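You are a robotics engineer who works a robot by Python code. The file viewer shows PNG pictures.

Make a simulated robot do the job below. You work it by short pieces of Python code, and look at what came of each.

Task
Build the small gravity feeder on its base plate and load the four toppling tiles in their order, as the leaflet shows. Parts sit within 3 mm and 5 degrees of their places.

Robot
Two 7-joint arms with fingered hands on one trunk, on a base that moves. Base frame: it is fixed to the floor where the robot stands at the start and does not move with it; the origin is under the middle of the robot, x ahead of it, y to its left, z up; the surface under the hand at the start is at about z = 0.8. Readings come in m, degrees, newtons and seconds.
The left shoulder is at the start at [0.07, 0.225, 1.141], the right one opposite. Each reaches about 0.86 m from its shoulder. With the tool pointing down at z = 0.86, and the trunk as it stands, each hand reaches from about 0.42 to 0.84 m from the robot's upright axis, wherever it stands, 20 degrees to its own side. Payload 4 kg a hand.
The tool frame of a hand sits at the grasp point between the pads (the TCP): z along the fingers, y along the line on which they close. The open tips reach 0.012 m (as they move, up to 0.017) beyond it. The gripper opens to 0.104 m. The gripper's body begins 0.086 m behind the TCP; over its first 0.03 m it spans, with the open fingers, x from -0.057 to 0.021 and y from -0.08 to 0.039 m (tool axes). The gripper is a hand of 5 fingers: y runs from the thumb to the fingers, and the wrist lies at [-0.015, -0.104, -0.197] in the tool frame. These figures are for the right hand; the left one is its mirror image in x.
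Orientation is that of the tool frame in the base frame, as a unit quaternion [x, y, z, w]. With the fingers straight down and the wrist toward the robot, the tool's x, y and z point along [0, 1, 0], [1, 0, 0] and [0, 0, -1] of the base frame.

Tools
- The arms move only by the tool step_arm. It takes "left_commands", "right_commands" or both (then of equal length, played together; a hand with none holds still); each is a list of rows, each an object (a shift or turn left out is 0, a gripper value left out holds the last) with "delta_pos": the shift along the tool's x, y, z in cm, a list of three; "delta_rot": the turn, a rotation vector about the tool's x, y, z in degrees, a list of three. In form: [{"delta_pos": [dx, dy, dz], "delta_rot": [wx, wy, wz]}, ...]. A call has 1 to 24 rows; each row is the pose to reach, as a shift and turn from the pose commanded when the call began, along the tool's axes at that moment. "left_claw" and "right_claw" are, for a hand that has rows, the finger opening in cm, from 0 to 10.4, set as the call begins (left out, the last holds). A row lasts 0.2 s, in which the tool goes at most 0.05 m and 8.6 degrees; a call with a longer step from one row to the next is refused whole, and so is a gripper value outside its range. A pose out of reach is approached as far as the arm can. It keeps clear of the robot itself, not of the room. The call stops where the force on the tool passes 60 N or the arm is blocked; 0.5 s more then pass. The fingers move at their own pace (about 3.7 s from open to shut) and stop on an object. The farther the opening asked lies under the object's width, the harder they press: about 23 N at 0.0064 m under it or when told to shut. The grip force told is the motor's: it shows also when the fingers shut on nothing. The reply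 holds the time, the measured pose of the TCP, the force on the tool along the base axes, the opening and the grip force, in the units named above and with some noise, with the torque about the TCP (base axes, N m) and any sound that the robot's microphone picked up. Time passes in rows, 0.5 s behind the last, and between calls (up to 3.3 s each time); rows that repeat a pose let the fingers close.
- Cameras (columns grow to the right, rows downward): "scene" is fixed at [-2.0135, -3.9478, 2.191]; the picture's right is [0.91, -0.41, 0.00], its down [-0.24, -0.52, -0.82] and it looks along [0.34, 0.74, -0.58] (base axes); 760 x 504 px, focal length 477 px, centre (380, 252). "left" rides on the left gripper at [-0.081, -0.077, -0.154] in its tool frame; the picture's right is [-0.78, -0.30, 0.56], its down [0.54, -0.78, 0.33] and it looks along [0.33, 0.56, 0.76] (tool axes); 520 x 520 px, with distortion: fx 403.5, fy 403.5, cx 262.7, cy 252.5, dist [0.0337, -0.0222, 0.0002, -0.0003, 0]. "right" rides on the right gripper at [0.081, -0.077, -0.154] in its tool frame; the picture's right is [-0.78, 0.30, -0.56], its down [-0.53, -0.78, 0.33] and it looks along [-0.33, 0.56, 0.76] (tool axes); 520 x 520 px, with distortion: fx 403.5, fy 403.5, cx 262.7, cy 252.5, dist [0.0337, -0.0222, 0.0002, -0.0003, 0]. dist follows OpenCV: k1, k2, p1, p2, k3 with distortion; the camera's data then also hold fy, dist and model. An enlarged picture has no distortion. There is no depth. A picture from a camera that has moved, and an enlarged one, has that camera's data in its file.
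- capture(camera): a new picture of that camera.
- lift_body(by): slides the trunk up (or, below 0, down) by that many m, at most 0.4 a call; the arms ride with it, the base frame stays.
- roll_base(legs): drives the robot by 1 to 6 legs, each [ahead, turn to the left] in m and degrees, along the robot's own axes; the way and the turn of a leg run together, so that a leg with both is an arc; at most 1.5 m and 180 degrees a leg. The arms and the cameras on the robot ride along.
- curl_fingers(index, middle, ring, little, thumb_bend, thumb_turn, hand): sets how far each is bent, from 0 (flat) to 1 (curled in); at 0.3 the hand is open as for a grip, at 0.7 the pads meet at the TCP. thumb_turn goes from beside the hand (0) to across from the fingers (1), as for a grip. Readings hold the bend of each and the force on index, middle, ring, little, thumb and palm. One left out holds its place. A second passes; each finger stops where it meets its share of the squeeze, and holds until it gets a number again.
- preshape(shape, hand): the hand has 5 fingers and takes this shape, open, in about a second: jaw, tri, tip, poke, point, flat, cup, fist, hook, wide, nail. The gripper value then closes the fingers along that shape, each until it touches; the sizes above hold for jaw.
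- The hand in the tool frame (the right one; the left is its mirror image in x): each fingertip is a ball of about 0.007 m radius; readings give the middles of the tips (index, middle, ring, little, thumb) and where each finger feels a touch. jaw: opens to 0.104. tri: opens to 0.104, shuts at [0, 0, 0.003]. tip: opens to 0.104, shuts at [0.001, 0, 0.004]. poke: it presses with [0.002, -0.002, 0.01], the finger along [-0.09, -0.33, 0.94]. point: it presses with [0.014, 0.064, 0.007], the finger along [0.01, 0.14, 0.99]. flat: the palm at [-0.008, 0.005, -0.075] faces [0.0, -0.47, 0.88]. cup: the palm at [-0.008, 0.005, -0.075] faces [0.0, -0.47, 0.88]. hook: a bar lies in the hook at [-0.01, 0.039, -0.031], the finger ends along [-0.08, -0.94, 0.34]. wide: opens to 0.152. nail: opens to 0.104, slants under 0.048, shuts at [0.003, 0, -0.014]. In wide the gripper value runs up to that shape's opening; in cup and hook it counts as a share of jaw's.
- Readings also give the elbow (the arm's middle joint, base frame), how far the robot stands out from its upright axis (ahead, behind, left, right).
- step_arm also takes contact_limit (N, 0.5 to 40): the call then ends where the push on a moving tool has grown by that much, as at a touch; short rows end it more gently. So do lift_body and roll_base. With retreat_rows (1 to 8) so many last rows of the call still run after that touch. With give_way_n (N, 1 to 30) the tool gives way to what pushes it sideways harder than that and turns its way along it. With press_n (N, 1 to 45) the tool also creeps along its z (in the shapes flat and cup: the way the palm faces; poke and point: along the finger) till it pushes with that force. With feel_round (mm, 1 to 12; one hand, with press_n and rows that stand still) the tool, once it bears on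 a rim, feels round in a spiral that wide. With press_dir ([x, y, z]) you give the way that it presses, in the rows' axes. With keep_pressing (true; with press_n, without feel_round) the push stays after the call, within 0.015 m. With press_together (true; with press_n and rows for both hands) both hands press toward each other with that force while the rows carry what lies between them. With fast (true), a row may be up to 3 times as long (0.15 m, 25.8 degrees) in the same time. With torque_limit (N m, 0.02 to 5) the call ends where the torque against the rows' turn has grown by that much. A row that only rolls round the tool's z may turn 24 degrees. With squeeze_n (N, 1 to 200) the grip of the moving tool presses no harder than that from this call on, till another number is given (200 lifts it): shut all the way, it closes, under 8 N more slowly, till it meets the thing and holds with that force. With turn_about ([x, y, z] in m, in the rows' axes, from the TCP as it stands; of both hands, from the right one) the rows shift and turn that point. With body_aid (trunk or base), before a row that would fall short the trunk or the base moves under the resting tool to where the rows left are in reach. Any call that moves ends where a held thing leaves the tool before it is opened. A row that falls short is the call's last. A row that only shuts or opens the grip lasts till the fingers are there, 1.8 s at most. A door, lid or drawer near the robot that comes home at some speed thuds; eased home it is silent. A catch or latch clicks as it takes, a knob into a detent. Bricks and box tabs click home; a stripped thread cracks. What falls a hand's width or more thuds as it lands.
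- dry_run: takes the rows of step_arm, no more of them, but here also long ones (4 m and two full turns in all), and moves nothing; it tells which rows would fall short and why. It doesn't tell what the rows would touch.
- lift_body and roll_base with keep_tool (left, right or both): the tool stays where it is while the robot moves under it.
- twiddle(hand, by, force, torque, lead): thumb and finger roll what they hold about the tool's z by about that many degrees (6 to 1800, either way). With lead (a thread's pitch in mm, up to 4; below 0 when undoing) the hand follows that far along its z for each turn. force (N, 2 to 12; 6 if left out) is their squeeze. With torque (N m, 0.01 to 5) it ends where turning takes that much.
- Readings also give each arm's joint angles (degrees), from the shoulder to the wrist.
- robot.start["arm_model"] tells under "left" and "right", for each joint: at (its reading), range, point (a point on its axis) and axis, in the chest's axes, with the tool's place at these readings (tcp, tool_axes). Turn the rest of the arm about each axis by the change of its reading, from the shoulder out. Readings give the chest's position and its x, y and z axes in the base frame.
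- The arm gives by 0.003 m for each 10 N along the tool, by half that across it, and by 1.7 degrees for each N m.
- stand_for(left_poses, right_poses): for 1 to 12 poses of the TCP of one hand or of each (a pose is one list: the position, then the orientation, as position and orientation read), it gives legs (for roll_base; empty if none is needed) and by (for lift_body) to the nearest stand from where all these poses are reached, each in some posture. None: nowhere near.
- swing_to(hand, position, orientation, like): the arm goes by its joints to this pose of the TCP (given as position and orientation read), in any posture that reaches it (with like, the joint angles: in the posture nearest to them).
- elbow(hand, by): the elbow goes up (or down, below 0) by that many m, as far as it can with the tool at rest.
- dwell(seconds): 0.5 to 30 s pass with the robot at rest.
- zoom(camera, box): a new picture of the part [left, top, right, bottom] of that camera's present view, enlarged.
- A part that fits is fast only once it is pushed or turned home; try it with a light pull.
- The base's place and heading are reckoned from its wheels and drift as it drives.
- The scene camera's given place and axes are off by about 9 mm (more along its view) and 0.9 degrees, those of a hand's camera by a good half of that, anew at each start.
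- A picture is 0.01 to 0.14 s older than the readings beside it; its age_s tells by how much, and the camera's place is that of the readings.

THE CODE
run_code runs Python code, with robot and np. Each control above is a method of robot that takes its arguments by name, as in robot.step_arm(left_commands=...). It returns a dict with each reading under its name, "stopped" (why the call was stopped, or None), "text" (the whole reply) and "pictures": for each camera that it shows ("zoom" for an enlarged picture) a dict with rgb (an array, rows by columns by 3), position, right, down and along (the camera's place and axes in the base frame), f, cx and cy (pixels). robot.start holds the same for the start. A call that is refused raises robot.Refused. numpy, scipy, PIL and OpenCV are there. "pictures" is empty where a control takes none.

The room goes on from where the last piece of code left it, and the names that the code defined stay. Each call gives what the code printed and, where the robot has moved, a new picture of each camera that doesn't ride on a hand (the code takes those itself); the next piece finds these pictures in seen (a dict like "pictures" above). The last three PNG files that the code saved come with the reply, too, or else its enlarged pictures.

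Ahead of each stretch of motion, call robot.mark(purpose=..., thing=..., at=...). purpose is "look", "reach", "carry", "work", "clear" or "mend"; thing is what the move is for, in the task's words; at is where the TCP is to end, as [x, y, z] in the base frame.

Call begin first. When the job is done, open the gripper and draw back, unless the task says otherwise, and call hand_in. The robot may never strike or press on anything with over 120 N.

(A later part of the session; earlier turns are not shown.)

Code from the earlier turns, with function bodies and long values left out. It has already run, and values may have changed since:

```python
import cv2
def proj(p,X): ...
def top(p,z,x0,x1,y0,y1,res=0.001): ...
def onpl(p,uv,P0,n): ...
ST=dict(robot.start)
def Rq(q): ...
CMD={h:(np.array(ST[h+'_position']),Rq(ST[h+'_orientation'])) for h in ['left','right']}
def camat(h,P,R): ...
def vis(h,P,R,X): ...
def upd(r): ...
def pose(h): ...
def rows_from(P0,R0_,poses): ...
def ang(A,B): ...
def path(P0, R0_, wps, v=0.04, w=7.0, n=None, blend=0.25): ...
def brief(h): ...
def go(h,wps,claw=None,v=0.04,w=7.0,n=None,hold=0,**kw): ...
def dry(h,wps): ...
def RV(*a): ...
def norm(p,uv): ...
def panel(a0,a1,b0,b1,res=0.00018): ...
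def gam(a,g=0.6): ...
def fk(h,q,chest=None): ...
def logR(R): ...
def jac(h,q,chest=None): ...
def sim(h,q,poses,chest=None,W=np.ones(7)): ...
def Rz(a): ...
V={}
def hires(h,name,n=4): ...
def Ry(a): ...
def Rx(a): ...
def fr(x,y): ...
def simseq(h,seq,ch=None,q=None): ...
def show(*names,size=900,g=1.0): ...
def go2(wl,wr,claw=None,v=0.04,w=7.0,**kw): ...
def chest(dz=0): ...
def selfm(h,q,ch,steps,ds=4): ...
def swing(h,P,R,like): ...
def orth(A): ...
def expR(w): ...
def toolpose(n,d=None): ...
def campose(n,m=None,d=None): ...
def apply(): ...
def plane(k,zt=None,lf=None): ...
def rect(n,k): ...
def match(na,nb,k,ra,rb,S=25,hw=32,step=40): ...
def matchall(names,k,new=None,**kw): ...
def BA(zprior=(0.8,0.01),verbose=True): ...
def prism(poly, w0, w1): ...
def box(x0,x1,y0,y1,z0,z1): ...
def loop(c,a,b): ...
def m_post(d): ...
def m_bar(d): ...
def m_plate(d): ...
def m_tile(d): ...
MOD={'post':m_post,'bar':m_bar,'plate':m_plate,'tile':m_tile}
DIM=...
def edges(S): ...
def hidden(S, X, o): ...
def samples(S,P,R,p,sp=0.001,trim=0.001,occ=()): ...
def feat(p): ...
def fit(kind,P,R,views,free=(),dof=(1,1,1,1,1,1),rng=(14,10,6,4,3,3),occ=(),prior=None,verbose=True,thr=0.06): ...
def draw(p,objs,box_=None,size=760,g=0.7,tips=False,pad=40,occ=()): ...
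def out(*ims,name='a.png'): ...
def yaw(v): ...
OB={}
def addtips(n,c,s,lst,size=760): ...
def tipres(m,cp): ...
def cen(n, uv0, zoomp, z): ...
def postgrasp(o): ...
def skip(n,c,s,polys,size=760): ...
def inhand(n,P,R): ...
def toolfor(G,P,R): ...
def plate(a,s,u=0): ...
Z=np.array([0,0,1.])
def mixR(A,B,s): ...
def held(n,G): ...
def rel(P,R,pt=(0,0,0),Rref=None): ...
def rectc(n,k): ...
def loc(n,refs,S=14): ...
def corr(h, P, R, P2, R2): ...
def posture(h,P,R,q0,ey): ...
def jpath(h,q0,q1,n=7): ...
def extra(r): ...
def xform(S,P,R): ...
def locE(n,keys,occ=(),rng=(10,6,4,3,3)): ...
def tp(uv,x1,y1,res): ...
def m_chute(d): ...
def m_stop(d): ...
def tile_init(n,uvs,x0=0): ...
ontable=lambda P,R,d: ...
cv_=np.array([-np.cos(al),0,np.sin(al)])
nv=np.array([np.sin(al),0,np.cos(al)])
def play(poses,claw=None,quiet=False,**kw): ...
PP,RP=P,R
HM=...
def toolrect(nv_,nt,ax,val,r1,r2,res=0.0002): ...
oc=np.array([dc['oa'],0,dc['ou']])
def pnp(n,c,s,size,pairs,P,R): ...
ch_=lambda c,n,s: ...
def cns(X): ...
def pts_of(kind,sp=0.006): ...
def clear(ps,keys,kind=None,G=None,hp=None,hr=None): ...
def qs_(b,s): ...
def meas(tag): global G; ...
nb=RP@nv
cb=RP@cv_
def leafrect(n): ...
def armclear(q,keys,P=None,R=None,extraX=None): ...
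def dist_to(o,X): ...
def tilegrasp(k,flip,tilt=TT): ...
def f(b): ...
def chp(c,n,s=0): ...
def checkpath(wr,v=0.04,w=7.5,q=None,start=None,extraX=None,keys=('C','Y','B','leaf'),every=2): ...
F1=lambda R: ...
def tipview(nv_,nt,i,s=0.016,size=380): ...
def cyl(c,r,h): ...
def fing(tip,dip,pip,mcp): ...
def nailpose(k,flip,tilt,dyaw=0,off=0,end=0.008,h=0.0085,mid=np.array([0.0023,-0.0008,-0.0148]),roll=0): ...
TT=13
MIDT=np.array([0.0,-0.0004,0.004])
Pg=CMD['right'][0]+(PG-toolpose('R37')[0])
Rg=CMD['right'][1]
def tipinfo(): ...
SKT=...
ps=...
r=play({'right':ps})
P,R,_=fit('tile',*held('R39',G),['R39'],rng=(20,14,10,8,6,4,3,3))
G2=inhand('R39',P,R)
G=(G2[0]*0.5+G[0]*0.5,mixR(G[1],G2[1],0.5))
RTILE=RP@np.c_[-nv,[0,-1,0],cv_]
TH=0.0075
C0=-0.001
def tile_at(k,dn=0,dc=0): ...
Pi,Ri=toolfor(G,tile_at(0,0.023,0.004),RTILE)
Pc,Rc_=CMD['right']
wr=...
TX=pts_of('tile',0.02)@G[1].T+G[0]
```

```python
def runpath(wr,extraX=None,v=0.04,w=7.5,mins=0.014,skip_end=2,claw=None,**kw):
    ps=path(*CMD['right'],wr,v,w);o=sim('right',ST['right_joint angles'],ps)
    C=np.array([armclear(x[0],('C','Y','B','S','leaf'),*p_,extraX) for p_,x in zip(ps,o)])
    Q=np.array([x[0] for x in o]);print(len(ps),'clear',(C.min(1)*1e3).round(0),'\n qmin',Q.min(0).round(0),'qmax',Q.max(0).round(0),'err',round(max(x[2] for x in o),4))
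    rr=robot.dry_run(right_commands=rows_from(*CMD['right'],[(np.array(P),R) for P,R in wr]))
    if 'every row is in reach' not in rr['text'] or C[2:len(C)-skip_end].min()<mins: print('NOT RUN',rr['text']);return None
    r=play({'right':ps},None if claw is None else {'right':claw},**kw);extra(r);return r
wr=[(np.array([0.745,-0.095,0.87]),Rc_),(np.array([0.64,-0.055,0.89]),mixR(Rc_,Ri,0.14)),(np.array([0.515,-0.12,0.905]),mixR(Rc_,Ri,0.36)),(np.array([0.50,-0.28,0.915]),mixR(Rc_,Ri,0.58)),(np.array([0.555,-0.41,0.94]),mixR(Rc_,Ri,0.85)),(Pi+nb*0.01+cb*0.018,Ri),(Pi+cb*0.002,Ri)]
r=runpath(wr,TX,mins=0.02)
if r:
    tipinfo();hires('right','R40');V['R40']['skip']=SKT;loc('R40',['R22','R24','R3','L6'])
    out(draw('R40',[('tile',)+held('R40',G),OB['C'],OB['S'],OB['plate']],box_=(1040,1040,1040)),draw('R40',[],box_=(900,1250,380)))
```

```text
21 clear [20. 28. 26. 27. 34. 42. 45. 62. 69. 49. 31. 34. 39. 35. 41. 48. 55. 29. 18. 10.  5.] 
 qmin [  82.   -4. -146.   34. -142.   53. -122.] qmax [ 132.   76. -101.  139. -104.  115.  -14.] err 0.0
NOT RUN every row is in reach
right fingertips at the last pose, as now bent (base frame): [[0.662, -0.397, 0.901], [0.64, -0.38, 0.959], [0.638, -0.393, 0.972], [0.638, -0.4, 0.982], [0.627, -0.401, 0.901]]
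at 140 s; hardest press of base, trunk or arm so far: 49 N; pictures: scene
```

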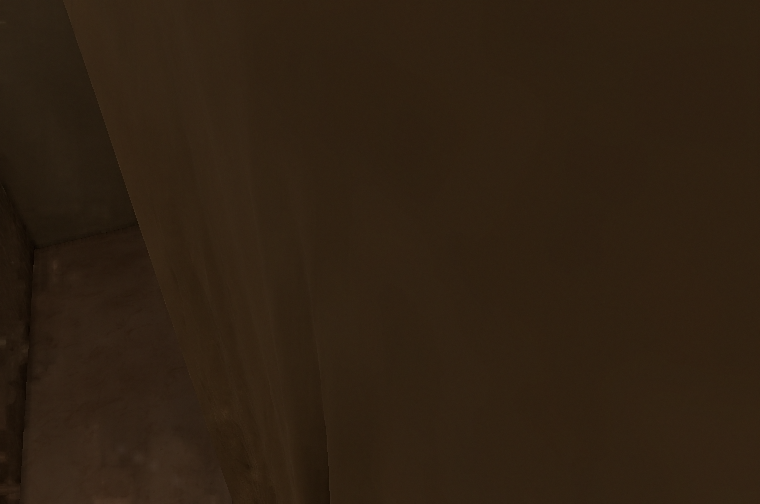

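```python
r=runpath(wr,TX,v=0.035,mins=0.02,skip_end=4)
if r:
    tipinfo();hires('right','R40');V['R40']['skip']=SKT;loc('R40',['R22','R24','R3','L6'])
    out(draw('R40',[('tile',)+held('R40',G),OB['C'],OB['S'],OB['plate']],box_=(1040,1040,1040)),draw('R40',[],box_=(900,1250,380)))
```

```text
24 clear [19. 27. 32. 24. 30. 35. 42. 43. 57. 66. 67. 40. 31. 34. 37. 29. 37. 46. 56. 44. 26. 17.  9.  5.] 
 qmin [  82.   -4. -145.   34. -142.   53. -122.] qmax [ 131.   75. -101.  139. -104.  115.  -14.] err 0.0
right t 144.9 P [ 0.6441 -0.3976  0.9032] q [0.653, 0.725, -0.143, 0.169] F [0.4, -0.3, -0.2] T [-0.01, 0.06, 0.03] w 0.0215 g 4.9 ff [4.5, 0.0, 0.1, 0.0, 4.2, 0.0] J [108.4, 65.9, -125.8, 111.5, -138.3, 59.4, -129.8] stop None
   off mm [-2.  -1.2  0. ] deg [ 0.37  0.16 -0.33] elbow [0.3058, -0.5205, 1.1936]
[]
tips [array([ 0.6614, -0.3974,  0.8999]), array([ 0.6263, -0.3999,  0.8997])] [[0.0, 0.0172, 0.0039], [0.0011, -0.018, 0.0031]] touch [[-0.0003, 0.0122, 0.0043], None, None, None, [0.0007, -0.0132, 0.0034]]
R40  R22l:14 R24l:13 R3l:43 L6l:39 med 0.74 dev [ 0.8  0.4  0.7 -3.3  0.6  2.7]
at 145 s; hardest press of base, trunk or arm so far: 49 N; pictures: scene, a.png
```

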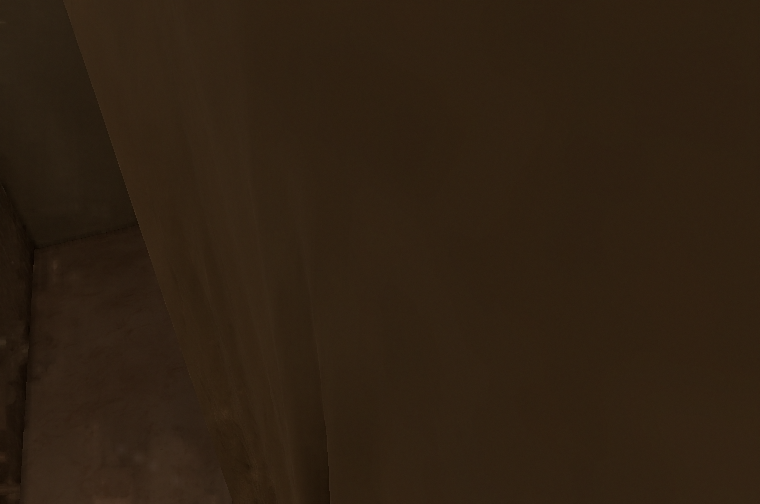

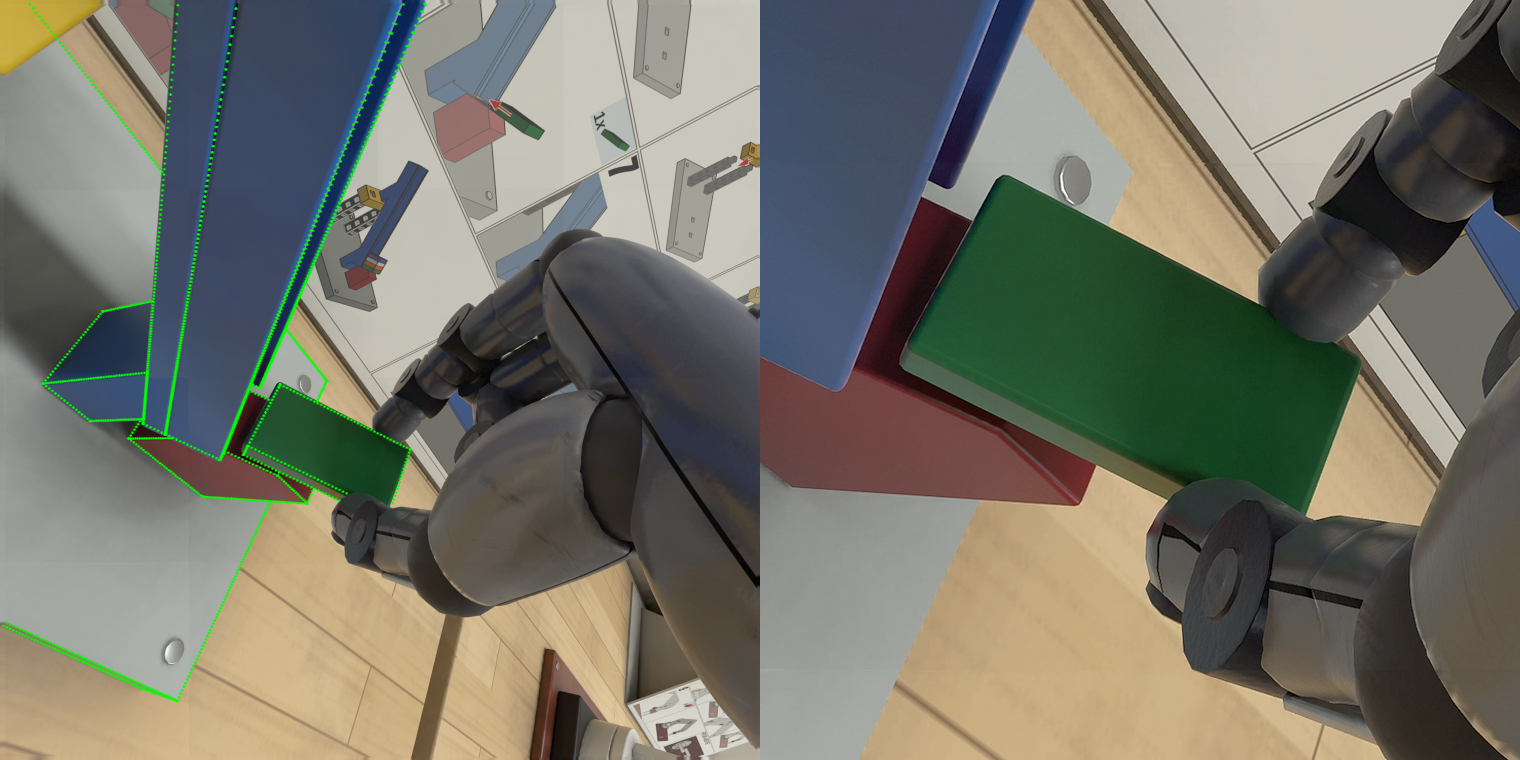

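```python
from scipy.spatial import ConvexHull
import itertools
SG=np.array(list(itertools.product((-1,1),repeat=3)),float)
TD=np.array([0.0485,0.0243,0.0076,0.0011])
def silfit(P,R,views,free=False,dof=(1,1,1,1,1,1),rng=(14,10,6,4,3),prior=None,occ=()):
    D=TD.copy();act=[i for i in range(6) if dof[i]];views=[V[v] for v in views];dbg=[]
    def pts(p,P,R,D,ij,t,n):
        C=(SG*(D[:3]/2-D[3]))@R.T+P;X=C[ij[:,0]]+(C[ij[:,1]]-C[ij[:,0]])*t[:,None]
        v=X-p['position'];e=C[ij[:,1]]-C[ij[:,0]];m=np.cross(v,e);m/=np.linalg.norm(m,axis=1)[:,None];m*=np.sign((m*(X-P)).sum(1))[:,None]
        return proj(p,X+m*D[3]),proj(p,X),X+m*D[3]
    for S_ in rng:
        obs=[]
        for p in views:
            U=proj(p,(SG*(D[:3]/2-D[3]))@R.T+P);hv=ConvexHull(U).vertices;ij=[];t=[];n=[]
            for a,b_ in zip(hv,np.roll(hv,-1)):
                k=int(np.linalg.norm(U[b_]-U[a])/5)
                e=(U[b_]-U[a])/np.linalg.norm(U[b_]-U[a])
                for s in np.linspace(0.05,0.95,k):ij.append((a,b_));t.append(s);n.append((e[1],-e[0]))
            ij,t,n=np.array(ij),np.array(t),np.array(n);u,_,Xw=pts(p,P,R,D,ij,t,n)
            ok=(u.min(1)>20)&(u.max(1)<2060);ui=np.clip(u,0,2079).astype(int)
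            if p.get('skip') is not None:ok&=p['skip'][ui[:,1],ui[:,0]]==0
            for (k2,P2,R2) in occ: ok&=~hidden(MOD[k2](DIM[k2]),(Xw-P2)@R2,R2.T@(p['position']-P2))
            ij,t,n,u=ij[ok],t[ok],n[ok],u[ok];tt=np.c_[-n[:,1],n[:,0]];s=np.arange(-S_-1,S_+1.01,0.5)
            pr=sum(cv2.remap(feat(p),*np.moveaxis((u[:,None]+n[:,None]*s[None,:,None]+tt[:,None]*k).astype(np.float32),-1,0).copy(),cv2.INTER_LINEAR) for k in(-2,0,2))/3
            dg=pr[:,2:]-pr[:,:-2];dg=dg-0.7*dg.mean(2,keepdims=True);g=np.linalg.norm(dg,axis=2)
            j=(g*np.exp(-0.5*(s[1:-1]/S_)**2)).argmax(1);obs.append((p,ij,t,n,u+n*s[1:-1][j][:,None]))
        def un(x):
            z=np.zeros(6);z[act]=x[:len(act)];return P+z[:3],expR(z[3:])@R,D+(np.r_[x[len(act):],0] if free else 0)
        def res(x):
            a=un(x);return np.concatenate([((pts(p,*a,ij,t,n)[0]-u)*n).sum(1) for p,ij,t,n,u in obs])
        x=np.zeros(len(act)+3*free);pri=lambda x:np.r_[x/0.05,prior(*un(x)[:2]) if prior else []]
        for it in range(4):
            r=res(x);r0=np.r_[r,pri(x)];w=np.r_[1/np.sqrt(1+(r/max(0.8,S_/4))**2),np.ones(len(r0)-len(r))]
            J=np.array([(np.r_[res(x+1e-6*e),pri(x+1e-6*e)]-r0)/1e-6 for e in np.eye(len(x))]).T
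            x=x-np.linalg.lstsq(J*w[:,None],r0*w,rcond=None)[0]
        r=res(x);P,R,D=un(x)
    print('sil n',len(r),'med',np.median(abs(r)).round(2),P.round(4),(D*1e3).round(2));return P,R,D
for n in['R3','L9','L18','R36','R5','R19','R20','R26']:V[n]['skip']=None
a=silfit(np.array([0.793,-0.1617,0.8044]),OB['green'][2],['R3','L18','L35','R28'],free=True,dof=(1,1,1,0,0,1))
a=silfit(*OB['purple'][1:],['R5','R19','R20','R26'],free=True,dof=(1,1,1,0,0,1));OB['purple']=('tile',)+a[:2];Dp=a[2]
a=silfit(*OB['white'][1:],['R5','R19','R26','R35'],free=True,dof=(1,1,1,0,0,1));OB['white']=('tile',)+a[:2]
TD=(Dp+a[2])/2
def tilerel(P,R):
    O=OB['C'][1]+OB['C'][2]@oc;B=OB['C'][2]@np.c_[cv_,nv,[0,1,0]]
    f=lambda x:(((P+R@np.array(x)-O)@B)*1e3).round(2)
    print('(c,n,s) inner bottom',f((TD[0]/2,0,-TD[2]/2)),'outer bottom',f((-TD[0]/2,0,-TD[2]/2)),'rot(x,y,z)',np.degrees(logR(RTILE.T@R)).round(1))
def inhandfit(n,G,occ=()):
    Pt,Rt=toolpose(n);tp_=V[n]['tips'][[0,4]]@Rt.T+Pt
    def pr(P,R):
        q=(tp_-P)@R;return [(q[:,1].mean())/0.0002,(q[0,2]-TD[2]/2-0.0008)/0.0003,(q[1,2]-TD[2]/2-0.001)/0.0003]
    P,R,_=silfit(*held(n,G),[n],prior=pr,occ=occ,rng=(20,14,10,6,4,3));print('tips in tile',((tp_-P)@R*1e3).round(1).tolist());return P,R
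V['R40']['skip']=HM
Pq,Rq2,_=fit('chute',*OB['C'][1:],['R40','L35'],dof=(1,1,1,0,0,1),rng=(8,6,4,3,3),occ=[OB['plate'],OB['Y'],OB['S']]);rel(Pq,Rq2,(0,0,0),RP)
V['R40']['skip']=SKT
P,R=inhandfit('R40',G);tilerel(P,R)
P2,R2,_=silfit(P,R,['R40'],rng=(6,4,3));tilerel(P2,R2)
out(draw('R40',[('tile',P,R),OB['C'],OB['S']],box_=(850,1250,420)))
```

```text
sil n 329 med 0.06 [ 0.7927 -0.1615  0.8051] [48.04 23.57  8.98  1.1 ]
sil n 465 med 0.43 [ 0.5491 -0.1116  0.8048] [48.72 23.99  8.49  1.1 ]
sil n 526 med 0.24 [ 0.5012 -0.2161  0.8051] [47.79 24.27  8.66  1.1 ]
chute n 706 med 0.7 P [ 0.6412 -0.3416  0.8206] {}
in plate (a,s,u) mm [91.94 -0.42  0.17] rot deg [ 0.    0.   -0.23]
sil n 209 med 0.45 [ 0.6441 -0.3884  0.8882] [48.25 24.13  8.57  1.1 ]
tips in tile [[-15.5, -17.6, 2.7], [-15.2, 17.6, 4.2]]
(c,n,s) inner bottom [ 6.69 22.81 -1.44] outer bottom [ 5.66 71.05 -1.72] rot(x,y,z) [-2.3 -1.2 -0.4]
sil n 209 med 0.1 [ 0.6435 -0.3878  0.8889] [48.25 24.13  8.57  1.1 ]
(c,n,s) inner bottom [ 6.85 22.85 -1.57] outer bottom [ 7.47 71.09 -2.7 ] rot(x,y,z) [-1.3  0.7 -1.3]
at 145 s; hardest press of base, trunk or arm so far: 49 N; pictures: a.png
```

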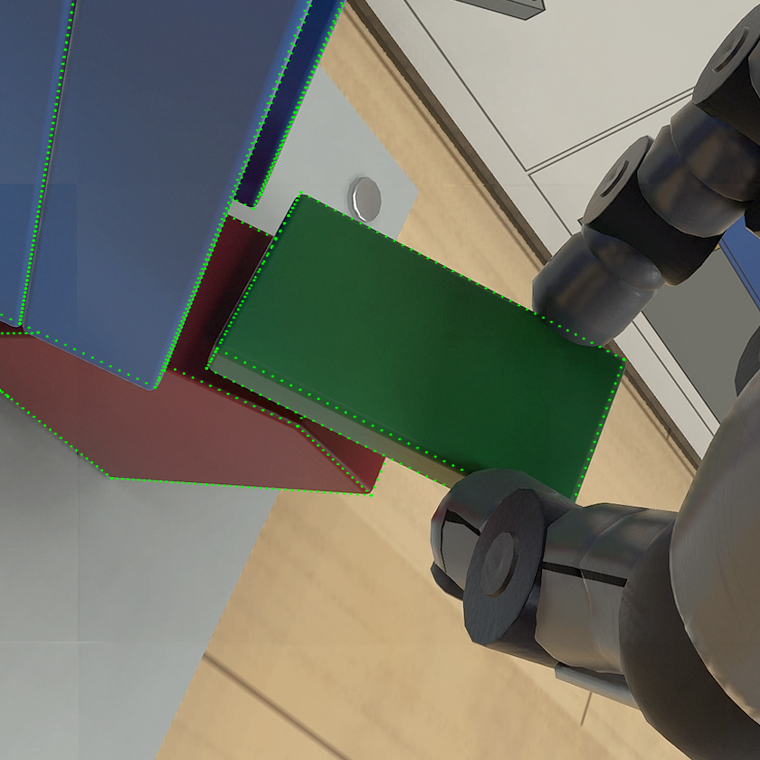

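```python
TD=np.array([0.048,0.024,0.008,0.0007]);TH=0.008;DIM['tile']=dict(L=0.0477,w=0.0237,t=0.0077)
OB['C']=('chute',np.r_[Pq[:2],PP[2]],Rq2);RTILE=Rq2@np.c_[-nv,[0,-1,0],cv_];nb,sb,cb=Rq2@nv,Rq2[:,1],Rq2@cv_
def inhandfit(n,G,occ=()):
    Pt,Rt=toolpose(n);tp_=V[n]['tips'][[0,4]]@Rt.T+Pt
    def pr(P,R):
        q=(tp_-P)@R;return [(q[:,1].mean())/0.0002,(q[0,2]-TD[2]/2)/0.0004,(q[1,2]-TD[2]/2-0.0004)/0.0004]
    P,R,_=silfit(*held(n,G),[n],prior=pr,occ=occ,rng=(20,14,10,6,4,3));print('tips in tile',((tp_-P)@R*1e3).round(1).tolist());return P,R
P,R=inhandfit('R40',G);tilerel(P,R);G=inhand('R40',P,R)
def insert(k,P,R,tag):
    ps=[corr('right',P,R,tile_at(k,dn,dc),RTILE) for dn,dc in[(0.0215,0.005),(0.019,0.004),(0.015,0.003),(0.010,0.0028),(0.005,0.0025),(0.002,0.0018),(0.0008,0.0008)]]
    r=play({'right':ps},contact_limit=2.5);extra(r);tipinfo()
    n='R'+tag;hires('right',n);V[n]['skip']=SKT;loc(n,['R40','R22','R3','L6'])
    P,R=inhandfit(n,G,occ=[OB['C']]);tilerel(P,R);tilerel(*held(n,G))
    out(draw(n,[('tile',P,R),OB['C'],OB['S']],box_=(950,1250,420),size=600),draw(n,[],box_=(1040,1040,1040),size=600));return P,R
P,R=insert(0,P,R,'41')
```

```text
sil n 213 med 0.12 [ 0.6435 -0.3878  0.889 ] [48.  24.   8.   0.7]
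tips in tile [[-15.4, -18.2, 1.4], [-15.5, 17.0, 2.9]]
(c,n,s) inner bottom [ 7.51 23.02 -0.99] outer bottom [ 7.32 71.02 -1.56] rot(x,y,z) [-2.4 -0.2 -0.7]
right t 147.0 P [ 0.6461 -0.3848  0.8858] q [0.654, 0.722, -0.16, 0.158] F [0.4, 0.6, 1.4] T [0.01, 0.0, 0.03] w 0.0211 g 3.5 ff [3.0, 0.0, 0.1, 0.0, 2.8, 0.0] J [105.7, 62.3, -125.7, 109.8, -137.9, 60.7, -127.3] stop stopped in row 7 (right hand): the force on the tool changed by as much as was asked; the commanded pose now lies on the row's line, as far along as the tool got
   off mm [0. 0. 0.] deg [0. 0. 0.] elbow [0.3248, -0.5084, 1.1924]
["stopped in row 7 (right hand): the force on the tool changed by as much as was asked; the commanded pose now lies on the row's line, as far along as the tool got"]
tips [array([ 0.6634, -0.3854,  0.8817]), array([ 0.6274, -0.3876,  0.8831])] [[-0.0004, 0.0173, 0.0043], [0.0004, -0.0188, 0.0033]] touch [[0.0002, 0.0133, 0.0044], None, None, None, [-0.0001, -0.0116, 0.0034]]
R41  R40l:14 R3l:14 L6l:14 med 0.58 dev [-0.2 -0.8 -1.  -0.2 -4.5  2.8]
sil n 111 med 0.18 [ 0.645  -0.3766  0.8712] [48.  24.   8.   0.7]
tips in tile [[-15.1, -17.1, 1.8], [-14.0, 18.9, 4.4]]
(c,n,s) inner bottom [4.4 2.8 0.3] outer bottom [-2.48 50.28  1.87] rot(x,y,z) [-2.1 -8.3  1.7]
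(c,n,s) inner bottom [0.04 2.04 0.28] outer bottom [ 0.11 50.04  0.18] rot(x,y,z) [-0.4  0.1 -0.1]
at 147 s; hardest press of base, trunk or arm so far: 49 N; pictures: scene, a.png
```

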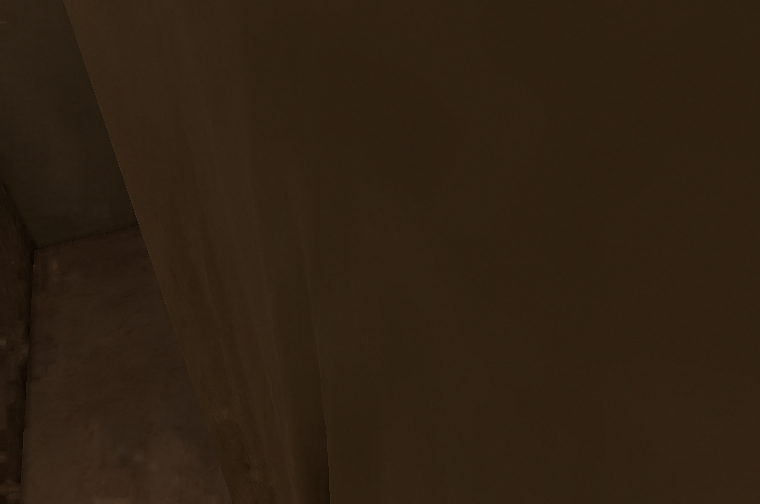

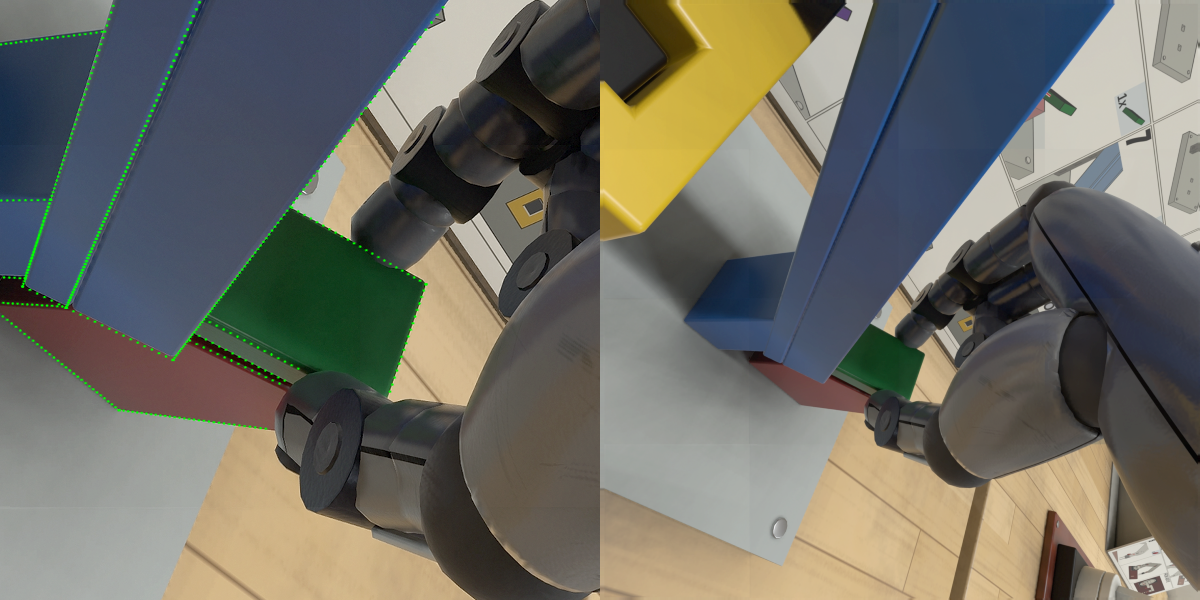

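```python
Pc,Rc_=CMD['right']
robot.mark(purpose='clear',thing='green tile',at=(Pc+nb*0.03+cb*0.02).tolist())
r=play({'right':[(Pc+cb*0.0008,Rc_)]*3},{'right':3.4});extra(r);tipinfo()
hires('right','R42');loc('R42',['R40','R22','R3','L6'])
out(draw('R42',[('tile',tile_at(0),RTILE),OB['C'],OB['S']],box_=(950,1280,330),size=700),draw('R42',[],box_=(950,1280,330),size=700,g=0.5))
```

```text
right t 148.6 P [ 0.6464 -0.3847  0.8856] q [0.654, 0.722, -0.16, 0.158] F [-0.7, -0.9, -0.2] T [0.01, -0.01, -0.02] w 0.033 g 0.1 ff [0.1, 0.1, 0.1, 0.0, 0.1, 0.0] J [105.7, 62.2, -125.7, 109.8, -137.9, 60.7, -127.2] stop None
   off mm [ 0.3 -0.4 -0.8] deg [0. 0. 0.] elbow [0.3248, -0.5084, 1.1924]
[]
tips [array([ 0.6711, -0.3841,  0.8814]), array([ 0.6221, -0.3887,  0.884 ])] [[0.0001, 0.0247, 0.004], [-0.0006, -0.0245, 0.0027]] touch [[0.0002, 0.0133, 0.0044], None, None, None, [-0.0001, -0.0116, 0.0034]]
R42  R40l:14 R3l:14 L6l:14 med 0.56 dev [-0.2 -0.8 -0.9 -0.1 -4.8  2.4]
at 149 s; hardest press of base, trunk or arm so far: 49 N; pictures: scene, a.png
```

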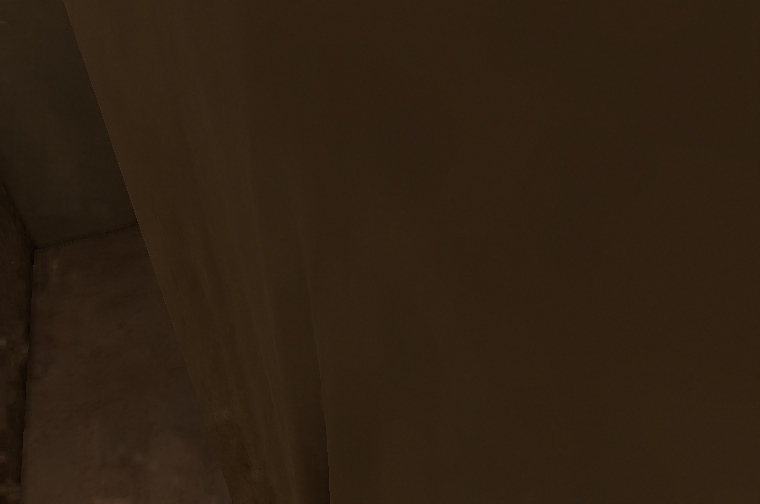

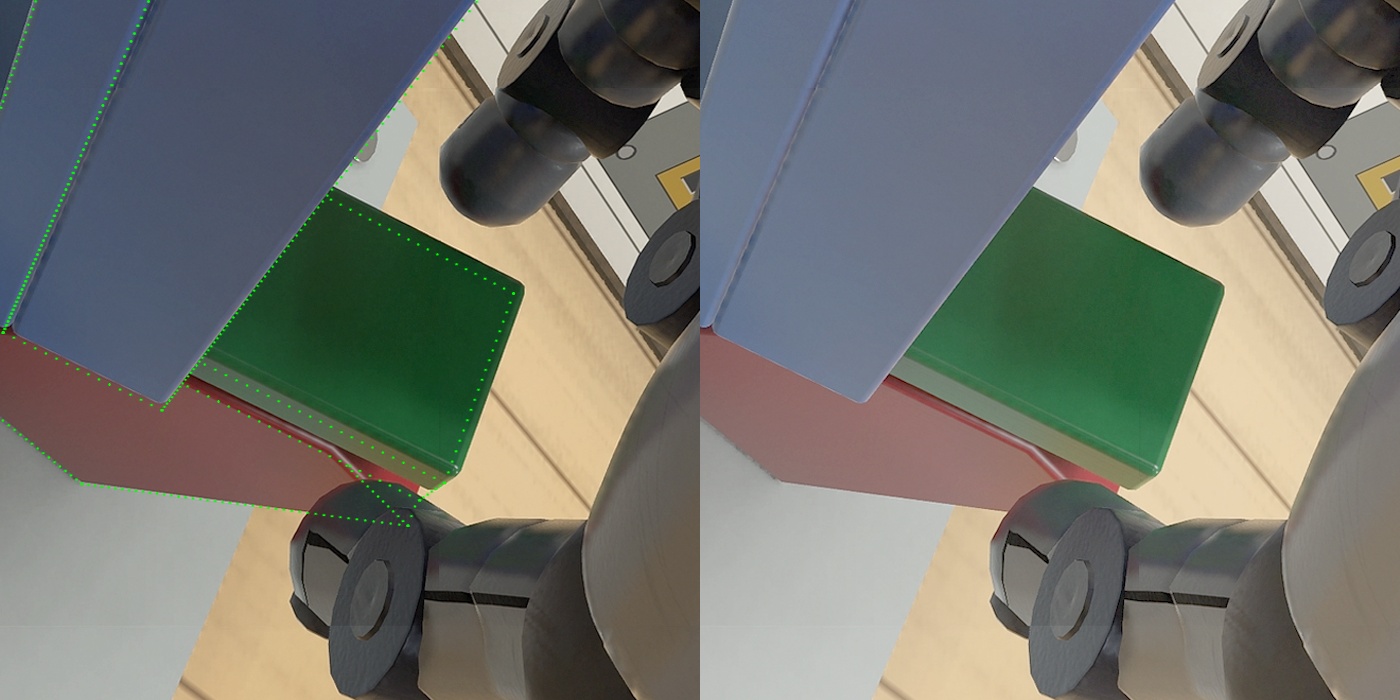

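```python
skip('R42',(950,1280),330,[[(285,530),(330,475),(410,478),(465,520),(600,510),(600,700),(280,700)]],size=700);SKO=V['R42']['skip']
def seated(n,k):
    O=OB['C'][1]+OB['C'][2]@oc
    pr=lambda P,R:np.r_[logR(RTILE.T@R)[:2]/0.002,((P-O)@cb-(C0+TH*(k+0.5)))/0.0002]
    P,R,_=silfit(tile_at(k),RTILE,[n],prior=pr,occ=[OB['C']],rng=(16,10,6,4,3));tilerel(P,R);return P,R
C0=-0.0007
OB['green']=('tile',)+seated('R42',0)
PO,RO=nailpose('orange',-1,TT,mid=MIDT);print(PO,yaw(RO[:,1]))
Pc,Rc_=CMD['right']
def outway(Pc,Rc_,Rg): return [(Pc+nb*0.018+cb*0.012,Rc_),(Pc+nb*0.03+cb*0.03-sb*0.015,Rc_),(np.array([0.555,-0.385,0.935]),mixR(Rc_,Rg,0.25))]
robot.mark(purpose='reach',thing='orange tile',at=PO.tolist())
wr=outway(Pc,Rc_,RO)+[(np.array([0.508,-0.30,0.905]),mixR(Rc_,RO,0.5)),(np.array([0.508,-0.19,0.89]),mixR(Rc_,RO,0.75)),(PO+[-0.01,-0.05,0.05],RO),(PO+Z*0.018,RO)]
r=runpath(wr,mins=0.018)
if r:
    hires('right','R43');loc('R43',['R20','L9','L0','R28'])
    P,R,_=silfit(*OB['orange'][1:],['R43','R20'],dof=(1,1,1,0,0,1));OB['orange']=('tile',P,R);print(yaw(R[:,0]))
    out(draw('R43',[OB['orange']],box_=(1040,1250,500),tips=True,size=600))
```

```text
sil n 129 med 0.41 [ 0.645  -0.3755  0.8691] [48.  24.   8.   0.7]
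(c,n,s) inner bottom [-0.02  0.92  0.89] outer bottom [ 0.03 48.92  1.14] rot(x,y,z) [-0.1  0.1  0.3]
[0.5732 0.102  0.8129] -10.133262366600212
19 clear [18. 42. 46. 45. 33. 37. 23. 20. 16. 30. 31. 61. 73. 88. 80. 69. 62. 59. 58.] 
 qmin [  84.    4. -126.  101. -143.   61. -132.] qmax [ 116.   81. -109.  141. -131.   80.  -55.] err 0.0
NOT RUN every row is in reach
right fingertips at the last pose, as now bent (base frame): [[0.597, 0.098, 0.826], [0.565, 0.083, 0.875], [0.559, 0.067, 0.878], [0.556, 0.054, 0.882], [0.549, 0.106, 0.827]]
at 149 s; hardest press of base, trunk or arm so far: 49 N; pictures: scene
```

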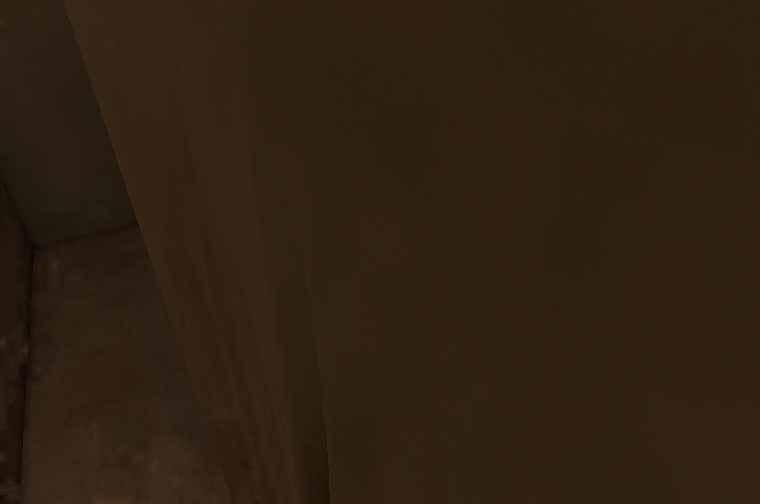

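```python
wr=outway(Pc,Rc_,RO)+[(np.array([0.498,-0.31,0.89]),mixR(Rc_,RO,0.5)),(np.array([0.498,-0.19,0.875]),mixR(Rc_,RO,0.75)),(PO+[-0.01,-0.05,0.05],RO),(PO+Z*0.018,RO)]
r=runpath(wr,mins=0.018)
if r:
    hires('right','R43');loc('R43',['R20','L9','L0','R28'])
    P,R,_=silfit(*OB['orange'][1:],['R43','R20'],dof=(1,1,1,0,0,1));OB['orange']=('tile',P,R);print(yaw(R[:,0]))
    out(draw('R43',[OB['orange']],box_=(1040,1250,500),tips=True,size=600))
```

```text
19 clear [18. 42. 46. 45. 37. 29. 34. 30. 27. 34. 40. 60. 79. 82. 81. 70. 62. 59. 59.] 
 qmin [  84.    4. -128.  101. -147.   61. -132.] qmax [ 116.   82. -108.  142. -131.   80.  -56.] err 0.0
right t 152.9 P [0.5717 0.1016 0.8298] q [0.761, 0.639, 0.085, -0.073] F [-1.5, -0.2, -0.2] T [0.01, 0.0, -0.02] w 0.0329 g 0.1 ff [0.1, 0.0, 0.0, 0.1, 0.0, 0.0] J [82.9, 4.8, -107.6, 101.5, -140.5, 79.0, -56.9] stop None
   off mm [-1.5 -0.4 -1.1] deg [-0.11  0.16  0.19] elbow [0.4868, -0.2338, 1.1099]
[]
R43  R20t:26 L9t:68 L0t:79 R28t:19 med 0.28 dev [ 0.3  0.7  0.2  0.7 -0.8  0.9]
sil n 439 med 0.5 [0.5754 0.1192 0.8049] [48.  24.   8.   0.7]
-100.05442904286224
at 153 s; hardest press of base, trunk or arm so far: 49 N; pictures: scene, a.png
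```

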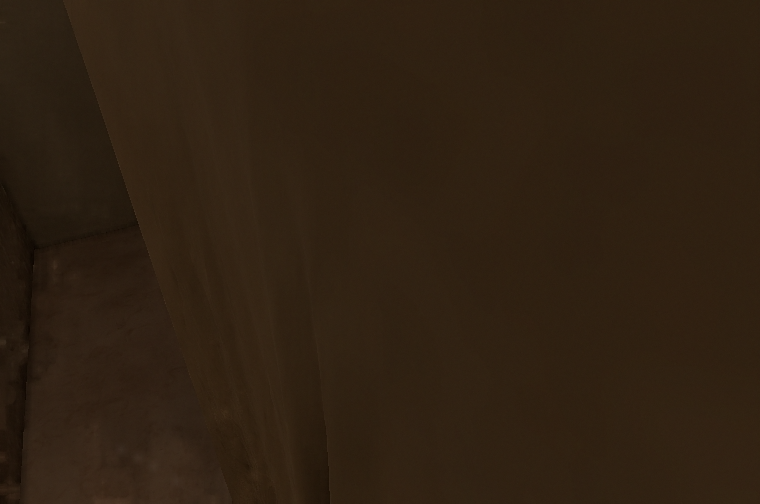

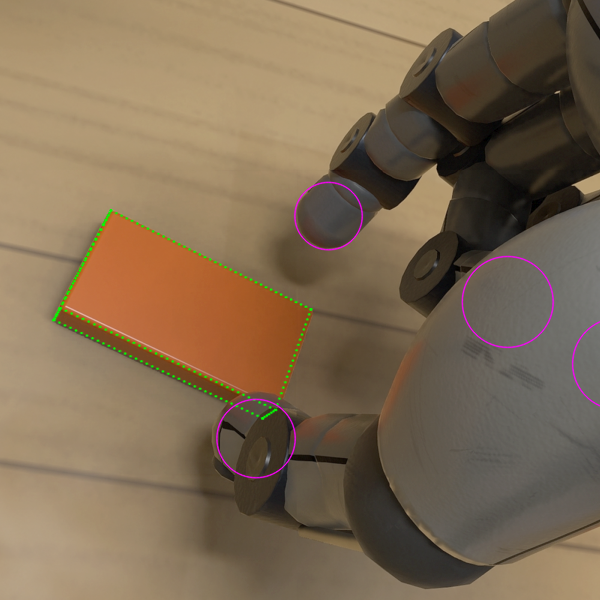

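```python
def pick(k,flip,nh,tag,idx):
    global G
    Pq_,Rg=nailpose(k,flip,TT,mid=MIDT,end=0.0085)
    Pg=CMD['right'][0]+(Pq_-toolpose(nh)[0])
    r=play({'right':[(Pg+Z*z,Rg) for z in(0.013,0.008,0.003,0.001,-0.0005,-0.002,-0.003)]},contact_limit=2.5);tipinfo()
    zz=pose('right')[0][2]
    if zz>0.8155: print('touched too high');return False
    if r['stopped']: CMD['right']=(np.r_[Pg[:2],zz],Rg)
    Pc,Rc_=CMD['right']
    r=play({'right':[(Pc,Rc_)]*5},{'right':0},squeeze_n=5,press_n=2.5,press_dir=(Rc_.T@-Z).tolist());extra(r);tipinfo()
    CMD['right']=(np.r_[Pc[:2],pose('right')[0][2]-0.001],Rc_);Pc=CMD['right'][0]
    if not(0.017<r['right_width']<0.026 and r['right_grip_force']>2.5): print('no grip');return False
    _,P,R=OB[k];R=R if flip>0 else Rz(180)@R;Pt,Rt=pose('right');G=(Rg.T@(P-Pq_),Rg.T@R)
    robot.mark(purpose='carry',thing=k+' tile',at=toolfor(G,tile_at(idx),RTILE)[0].tolist())
    r=play({'right':[(Pc+Z*z,Rc_) for z in(0.003,0.009,0.017,0.025,0.032,0.035)]});extra(r);tipinfo()
    n='R'+tag;hires('right',n);V[n]['skip']=SKT;apply()
    P,R=inhandfit(n,G);G2=inhand(n,P,R);print((G2[0]-G[0])*1e3,np.degrees(logR(G2[1]@G[1].T)));G=G2
    out(draw(n,[('tile',P,R)],box_=(1000,1300,400),tips=True,size=600));return True
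pick('orange',-1,'R43','44',1)
```

```text
right t 154.8 P [0.5733 0.1024 0.8127] q [0.761, 0.639, 0.085, -0.073] F [-0.2, -1.0, 0.0] T [0.01, -0.01, 0.0] w 0.0359 g 0.0 ff [0.0, 0.1, 0.0, 0.0, 0.2, 0.1] J [81.2, 4.2, -109.0, 99.5, -142.3, 77.5, -56.4] stop stopped in row 7 (right hand): the force on the tool changed by as much as was asked; the commanded pose now lies on the row's line, as far along as the tool got
   off mm [0. 0. 0.] deg [0. 0. 0.] elbow [0.4857, -0.2352, 1.1014]
tips [array([0.5971, 0.0986, 0.8097]), array([0.5485, 0.1077, 0.8094])] [[-0.0003, 0.0241, 0.0029], [0.0002, -0.0253, 0.0035]] touch [[0.0002, 0.0133, 0.0044], None, None, None, [-0.0001, -0.0116, 0.0034]]
right t 157.4 P [0.5732 0.1026 0.8124] q [0.761, 0.639, 0.085, -0.074] F [-0.2, -0.9, 3.0] T [-0.04, 0.08, -0.01] w 0.0233 g 5.1 ff [4.0, 0.0, 0.1, 0.0, 5.7, 0.0] J [81.1, 4.2, -109.0, 99.5, -142.3, 77.4, -56.4] stop None
   off mm [0. 0. 0.] deg [0. 0. 0.] elbow [0.4857, -0.2352, 1.1014]
[]
tips [array([0.5909, 0.1008, 0.8079]), array([0.5571, 0.1071, 0.809 ])] [[0.0003, 0.0178, 0.0046], [0.0008, -0.0166, 0.0037]] touch [[0.0003, 0.0127, 0.0034], None, None, None, [-0.0017, -0.0141, 0.0063]]
right t 159.0 P [0.5731 0.1024 0.8456] q [0.761, 0.639, 0.085, -0.073] F [0.1, 0.5, 0.5] T [0.01, 0.02, 0.0] w 0.023 g 5.2 ff [3.8, 0.0, 0.0, 0.0, 3.7, 0.1] J [84.5, 5.0, -106.3, 102.1, -138.7, 79.7, -57.7] stop None
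   off mm [-1.1 -0.4 -0.8] deg [-0.11  0.16  0.11] elbow [0.488, -0.2379, 1.1182]
[]
tips [array([0.5908, 0.1006, 0.8411]), array([0.557 , 0.1068, 0.8422])] [[0.0003, 0.0178, 0.0046], [0.0008, -0.0166, 0.0037]] touch [[0.0006, 0.0133, 0.0038], None, None, None, [0.0002, -0.0119, 0.0044]]
sil n 211 med 0.2 [0.5755 0.1185 0.8391] [48.  24.   8.   0.7]
tips in tile [[-15.9, -17.3, 2.3], [-13.8, 17.1, 2.6]]
[ 0.2247  0.0425 -1.5532] [ 1.8907 -0.1644 -2.6982]
at 159 s; hardest press of base, trunk or arm so far: 49 N; pictures: scene, a.png
```

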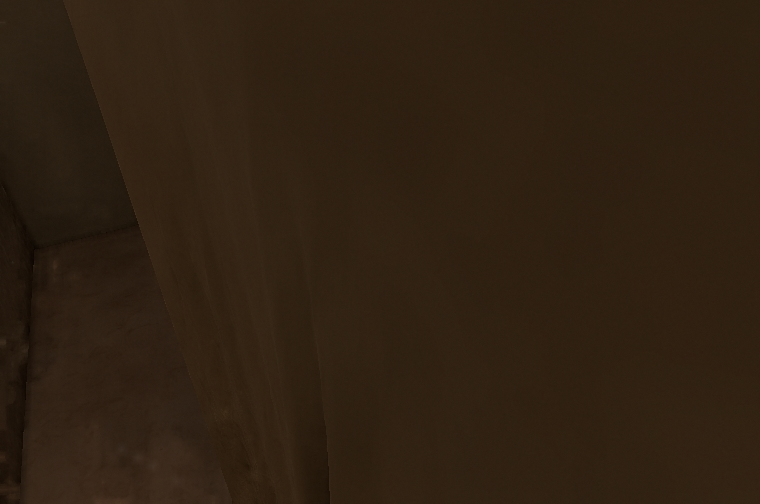

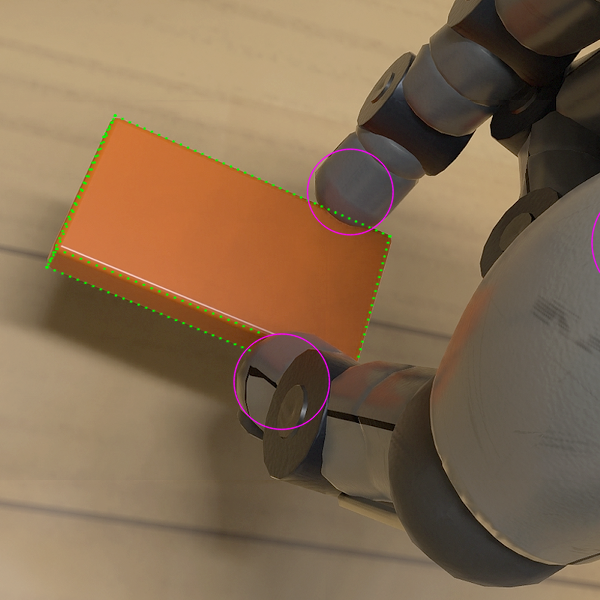

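```python
TD=np.array([0.0484,0.0242,0.008,0.0007])
P,R=inhandfit('R44',G);G=inhand('R44',P,R)
def inway(Rg,Pi,Ri): return [(np.array([0.555,-0.405,0.935]),mixR(Rg,Ri,0.8)),(Pi+nb*0.01+cb*0.018,Ri),(Pi,Ri)]
def atmouth(tag,keys):
    global G
    n='R'+tag;tipinfo();hires('right',n);V[n]['skip']=SKT;loc(n,['R40','R22','R3','L6'])
    P,R=inhandfit(n,G);tilerel(P,R);G=inhand(n,P,R)
    out(draw(n,[('tile',P,R),OB['C'],OB['S']]+[OB[k] for k in keys],box_=(850,1250,420),size=650));return P,R
Pi,Ri=toolfor(G,tile_at(1,0.023,0.006),RTILE);Pc,Rc_=CMD['right'];TX=pts_of('tile',0.02)@G[1].T+G[0]
wr=[(Pc+[-0.015,-0.05,0.025],Rc_),(np.array([0.498,-0.19,0.875]),mixR(Rc_,Ri,0.25)),(np.array([0.498,-0.315,0.89]),mixR(Rc_,Ri,0.5))]+inway(Rc_,Pi,Ri)
r=runpath(wr,TX,v=0.036,mins=0.02,skip_end=4)
if r: P,R=atmouth('45',['green'])
```

```text
sil n 211 med 0.05 [0.5759 0.1183 0.8384] [48.4 24.2  8.   0.7]
tips in tile [[-15.7, -17.1, 2.9], [-14.0, 17.3, 2.9]]
21 clear [58. 61. 67. 77. 90. 77. 72. 49. 35. 36. 28. 31. 34. 37. 41. 42. 54. 20. 16.  9.  5.] 
 qmin [  85.    6. -128.  104. -148.   62. -131.] qmax [ 116.   86. -106.  143. -136.   82.  -57.] err 0.0
right t 163.7 P [ 0.6435 -0.3918  0.9083] q [0.67, 0.708, -0.134, 0.178] F [-0.3, -0.7, 0.2] T [0.03, 0.0, 0.0] w 0.0217 g 4.7 ff [3.7, 0.1, 0.0, 0.1, 3.6, 0.1] J [104.2, 66.9, -120.0, 113.2, -141.0, 63.2, -127.3] stop None
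   off mm [-0.9  0.3 -0.8] deg [-0.1  -0.05 -0.04] elbow [0.3034, -0.5245, 1.1839]
[]
tips [array([ 0.6616, -0.3923,  0.9049]), array([ 0.6272, -0.3938,  0.9038])] [[0.0003, 0.0178, 0.0046], [0.0008, -0.0166, 0.0037]] touch [[0.0002, 0.0129, 0.0039], None, None, None, [0.0001, -0.0118, 0.0049]]
R45  R40l:44 R22l:13 R3l:44 L6l:42 med 0.55 dev [ 0.7 -1.   1.  -0.9 -0.6  2.4]
sil n 212 med 0.07 [ 0.645  -0.3847  0.8931] [48.4 24.2  8.   0.7]
tips in tile [[-15.5, -16.9, 2.8], [-14.5, 17.4, 3.9]]
(c,n,s) inner bottom [12.36 23.29  0.9 ] outer bottom [12.62 71.68 -0.06] rot(x,y,z) [-1.7  0.3 -1.1]
at 164 s; hardest press of base, trunk or arm so far: 49 N; pictures: scene, a.png
```

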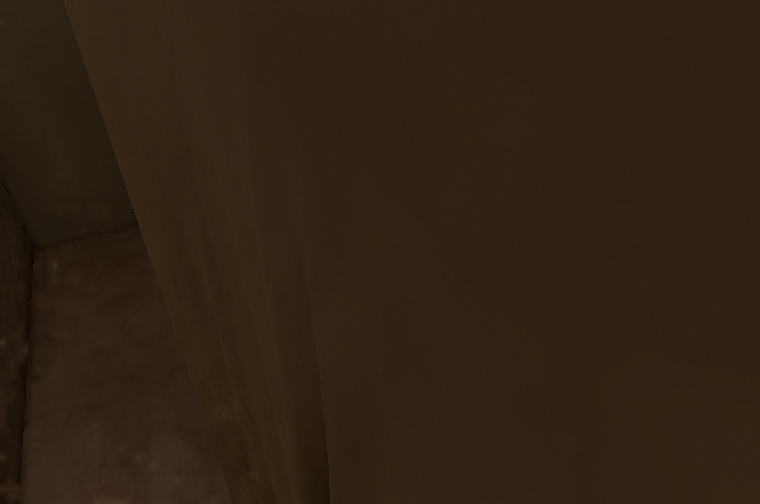

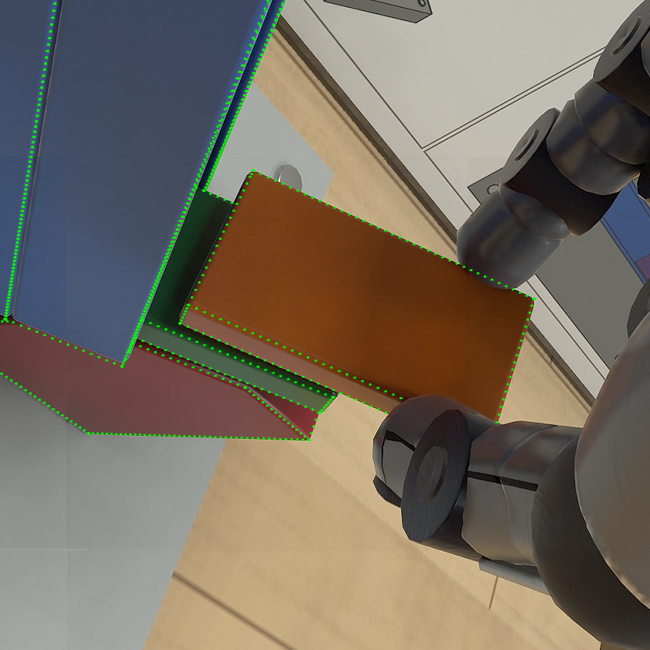

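```python
def insert(k,P,R,tag,name,keys):
    ps=[corr('right',P,R,tile_at(k,dn,dc),RTILE) for dn,dc in[(0.0215,0.0045),(0.019,0.004),(0.015,0.0033),(0.010,0.003),(0.005,0.0028),(0.002,0.0022),(0.0007,0.0015)]]
    r=play({'right':ps},contact_limit=2.5);extra(r)
    n='R'+tag;hires('right',n);V[n]['skip']=SKT;loc(n,['R40','R22','R3','L6'])
    P,R=inhandfit(n,G,occ=[OB['C']]);tilerel(P,R);tilerel(*held(n,G))
    a=draw(n,[('tile',P,R),OB['C'],OB['S']],box_=(950,1280,330),size=600)
    if np.linalg.norm(P-tile_at(k))>0.0045 or ang(R,RTILE)>7: print('NOT RELEASED');out(a);return False
    Pc,Rc_=CMD['right']
    robot.mark(purpose='clear',thing=name+' tile',at=(Pc+nb*0.03+cb*0.03).tolist())
    r=play({'right':[(Pc,Rc_)]*3},{'right':3.4});extra(r)
    n+='b';hires('right',n);V[n]['skip']=SKO;loc(n,['R40','R22','R3','L6']);OB[name]=('tile',)+seated(n,k)
    out(a,draw(n,[OB[x] for x in[name,'C','S']+keys],box_=(950,1280,330),size=600));return True
insert(1,P,R,'46','orange',['green'])
```

```text
right t 165.4 P [ 0.6437 -0.3779  0.893 ] q [0.668, 0.711, -0.144, 0.165] F [0.6, -0.2, 0.9] T [-0.02, 0.01, 0.01] w 0.0228 g 4.9 ff [4.1, 0.0, 0.1, 0.0, 3.7, 0.0] J [102.0, 64.0, -119.8, 112.2, -140.4, 63.9, -125.5] stop None
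   off mm [ 0.3 -0.7  1.3] deg [-0.07 -0.23  0.21] elbow [0.3164, -0.5154, 1.1799]
[]
R46  R40l:18 R3l:18 L6l:18 med 0.41 dev [-0.7 -0.2 -0.7  1.5 -0.5  2.6]
sil n 105 med 0.03 [ 0.6436 -0.3698  0.8764] [48.4 24.2  8.   0.7]
tips in tile [[-15.0, -16.9, 3.1], [-14.2, 18.2, 4.1]]
(c,n,s) inner bottom [9.7  1.   0.47] outer bottom [ 8.99 49.38 -0.45] rot(x,y,z) [ 1.1 -0.8 -1.1]
(c,n,s) inner bottom [ 9.11  0.91 -0.22] outer bottom [ 8.98 49.31 -0.16] rot(x,y,z) [-0.3 -0.2  0.1]
right t 167.1 P [ 0.6432 -0.3774  0.891 ] q [0.668, 0.711, -0.144, 0.165] F [0.0, -0.3, -0.4] T [0.01, -0.01, -0.01] w 0.0353 g 0.1 ff [0.0, 0.1, 0.1, 0.1, 0.0, 0.0] J [101.9, 64.0, -119.8, 112.1, -140.4, 63.8, -125.5] stop None
   off mm [-0.2 -0.2 -0.7] deg [-0.07 -0.23  0.21] elbow [0.3164, -0.5154, 1.1799]
[]
R46b  R40l:16 R3l:16 L6l:16 med 0.33 dev [ 0.  -0.7  0.7  2.7 -0.2  3.3]
sil n 130 med 0.4 [ 0.644  -0.3707  0.8753] [48.4 24.2  8.   0.7]
(c,n,s) inner bottom [7.88 0.98 0.4 ] outer bottom [ 7.92 49.38  0.62] rot(x,y,z) [-0.1  0.   0.3]
at 167 s; hardest press of base, trunk or arm so far: 49 N; pictures: scene, a.png
```

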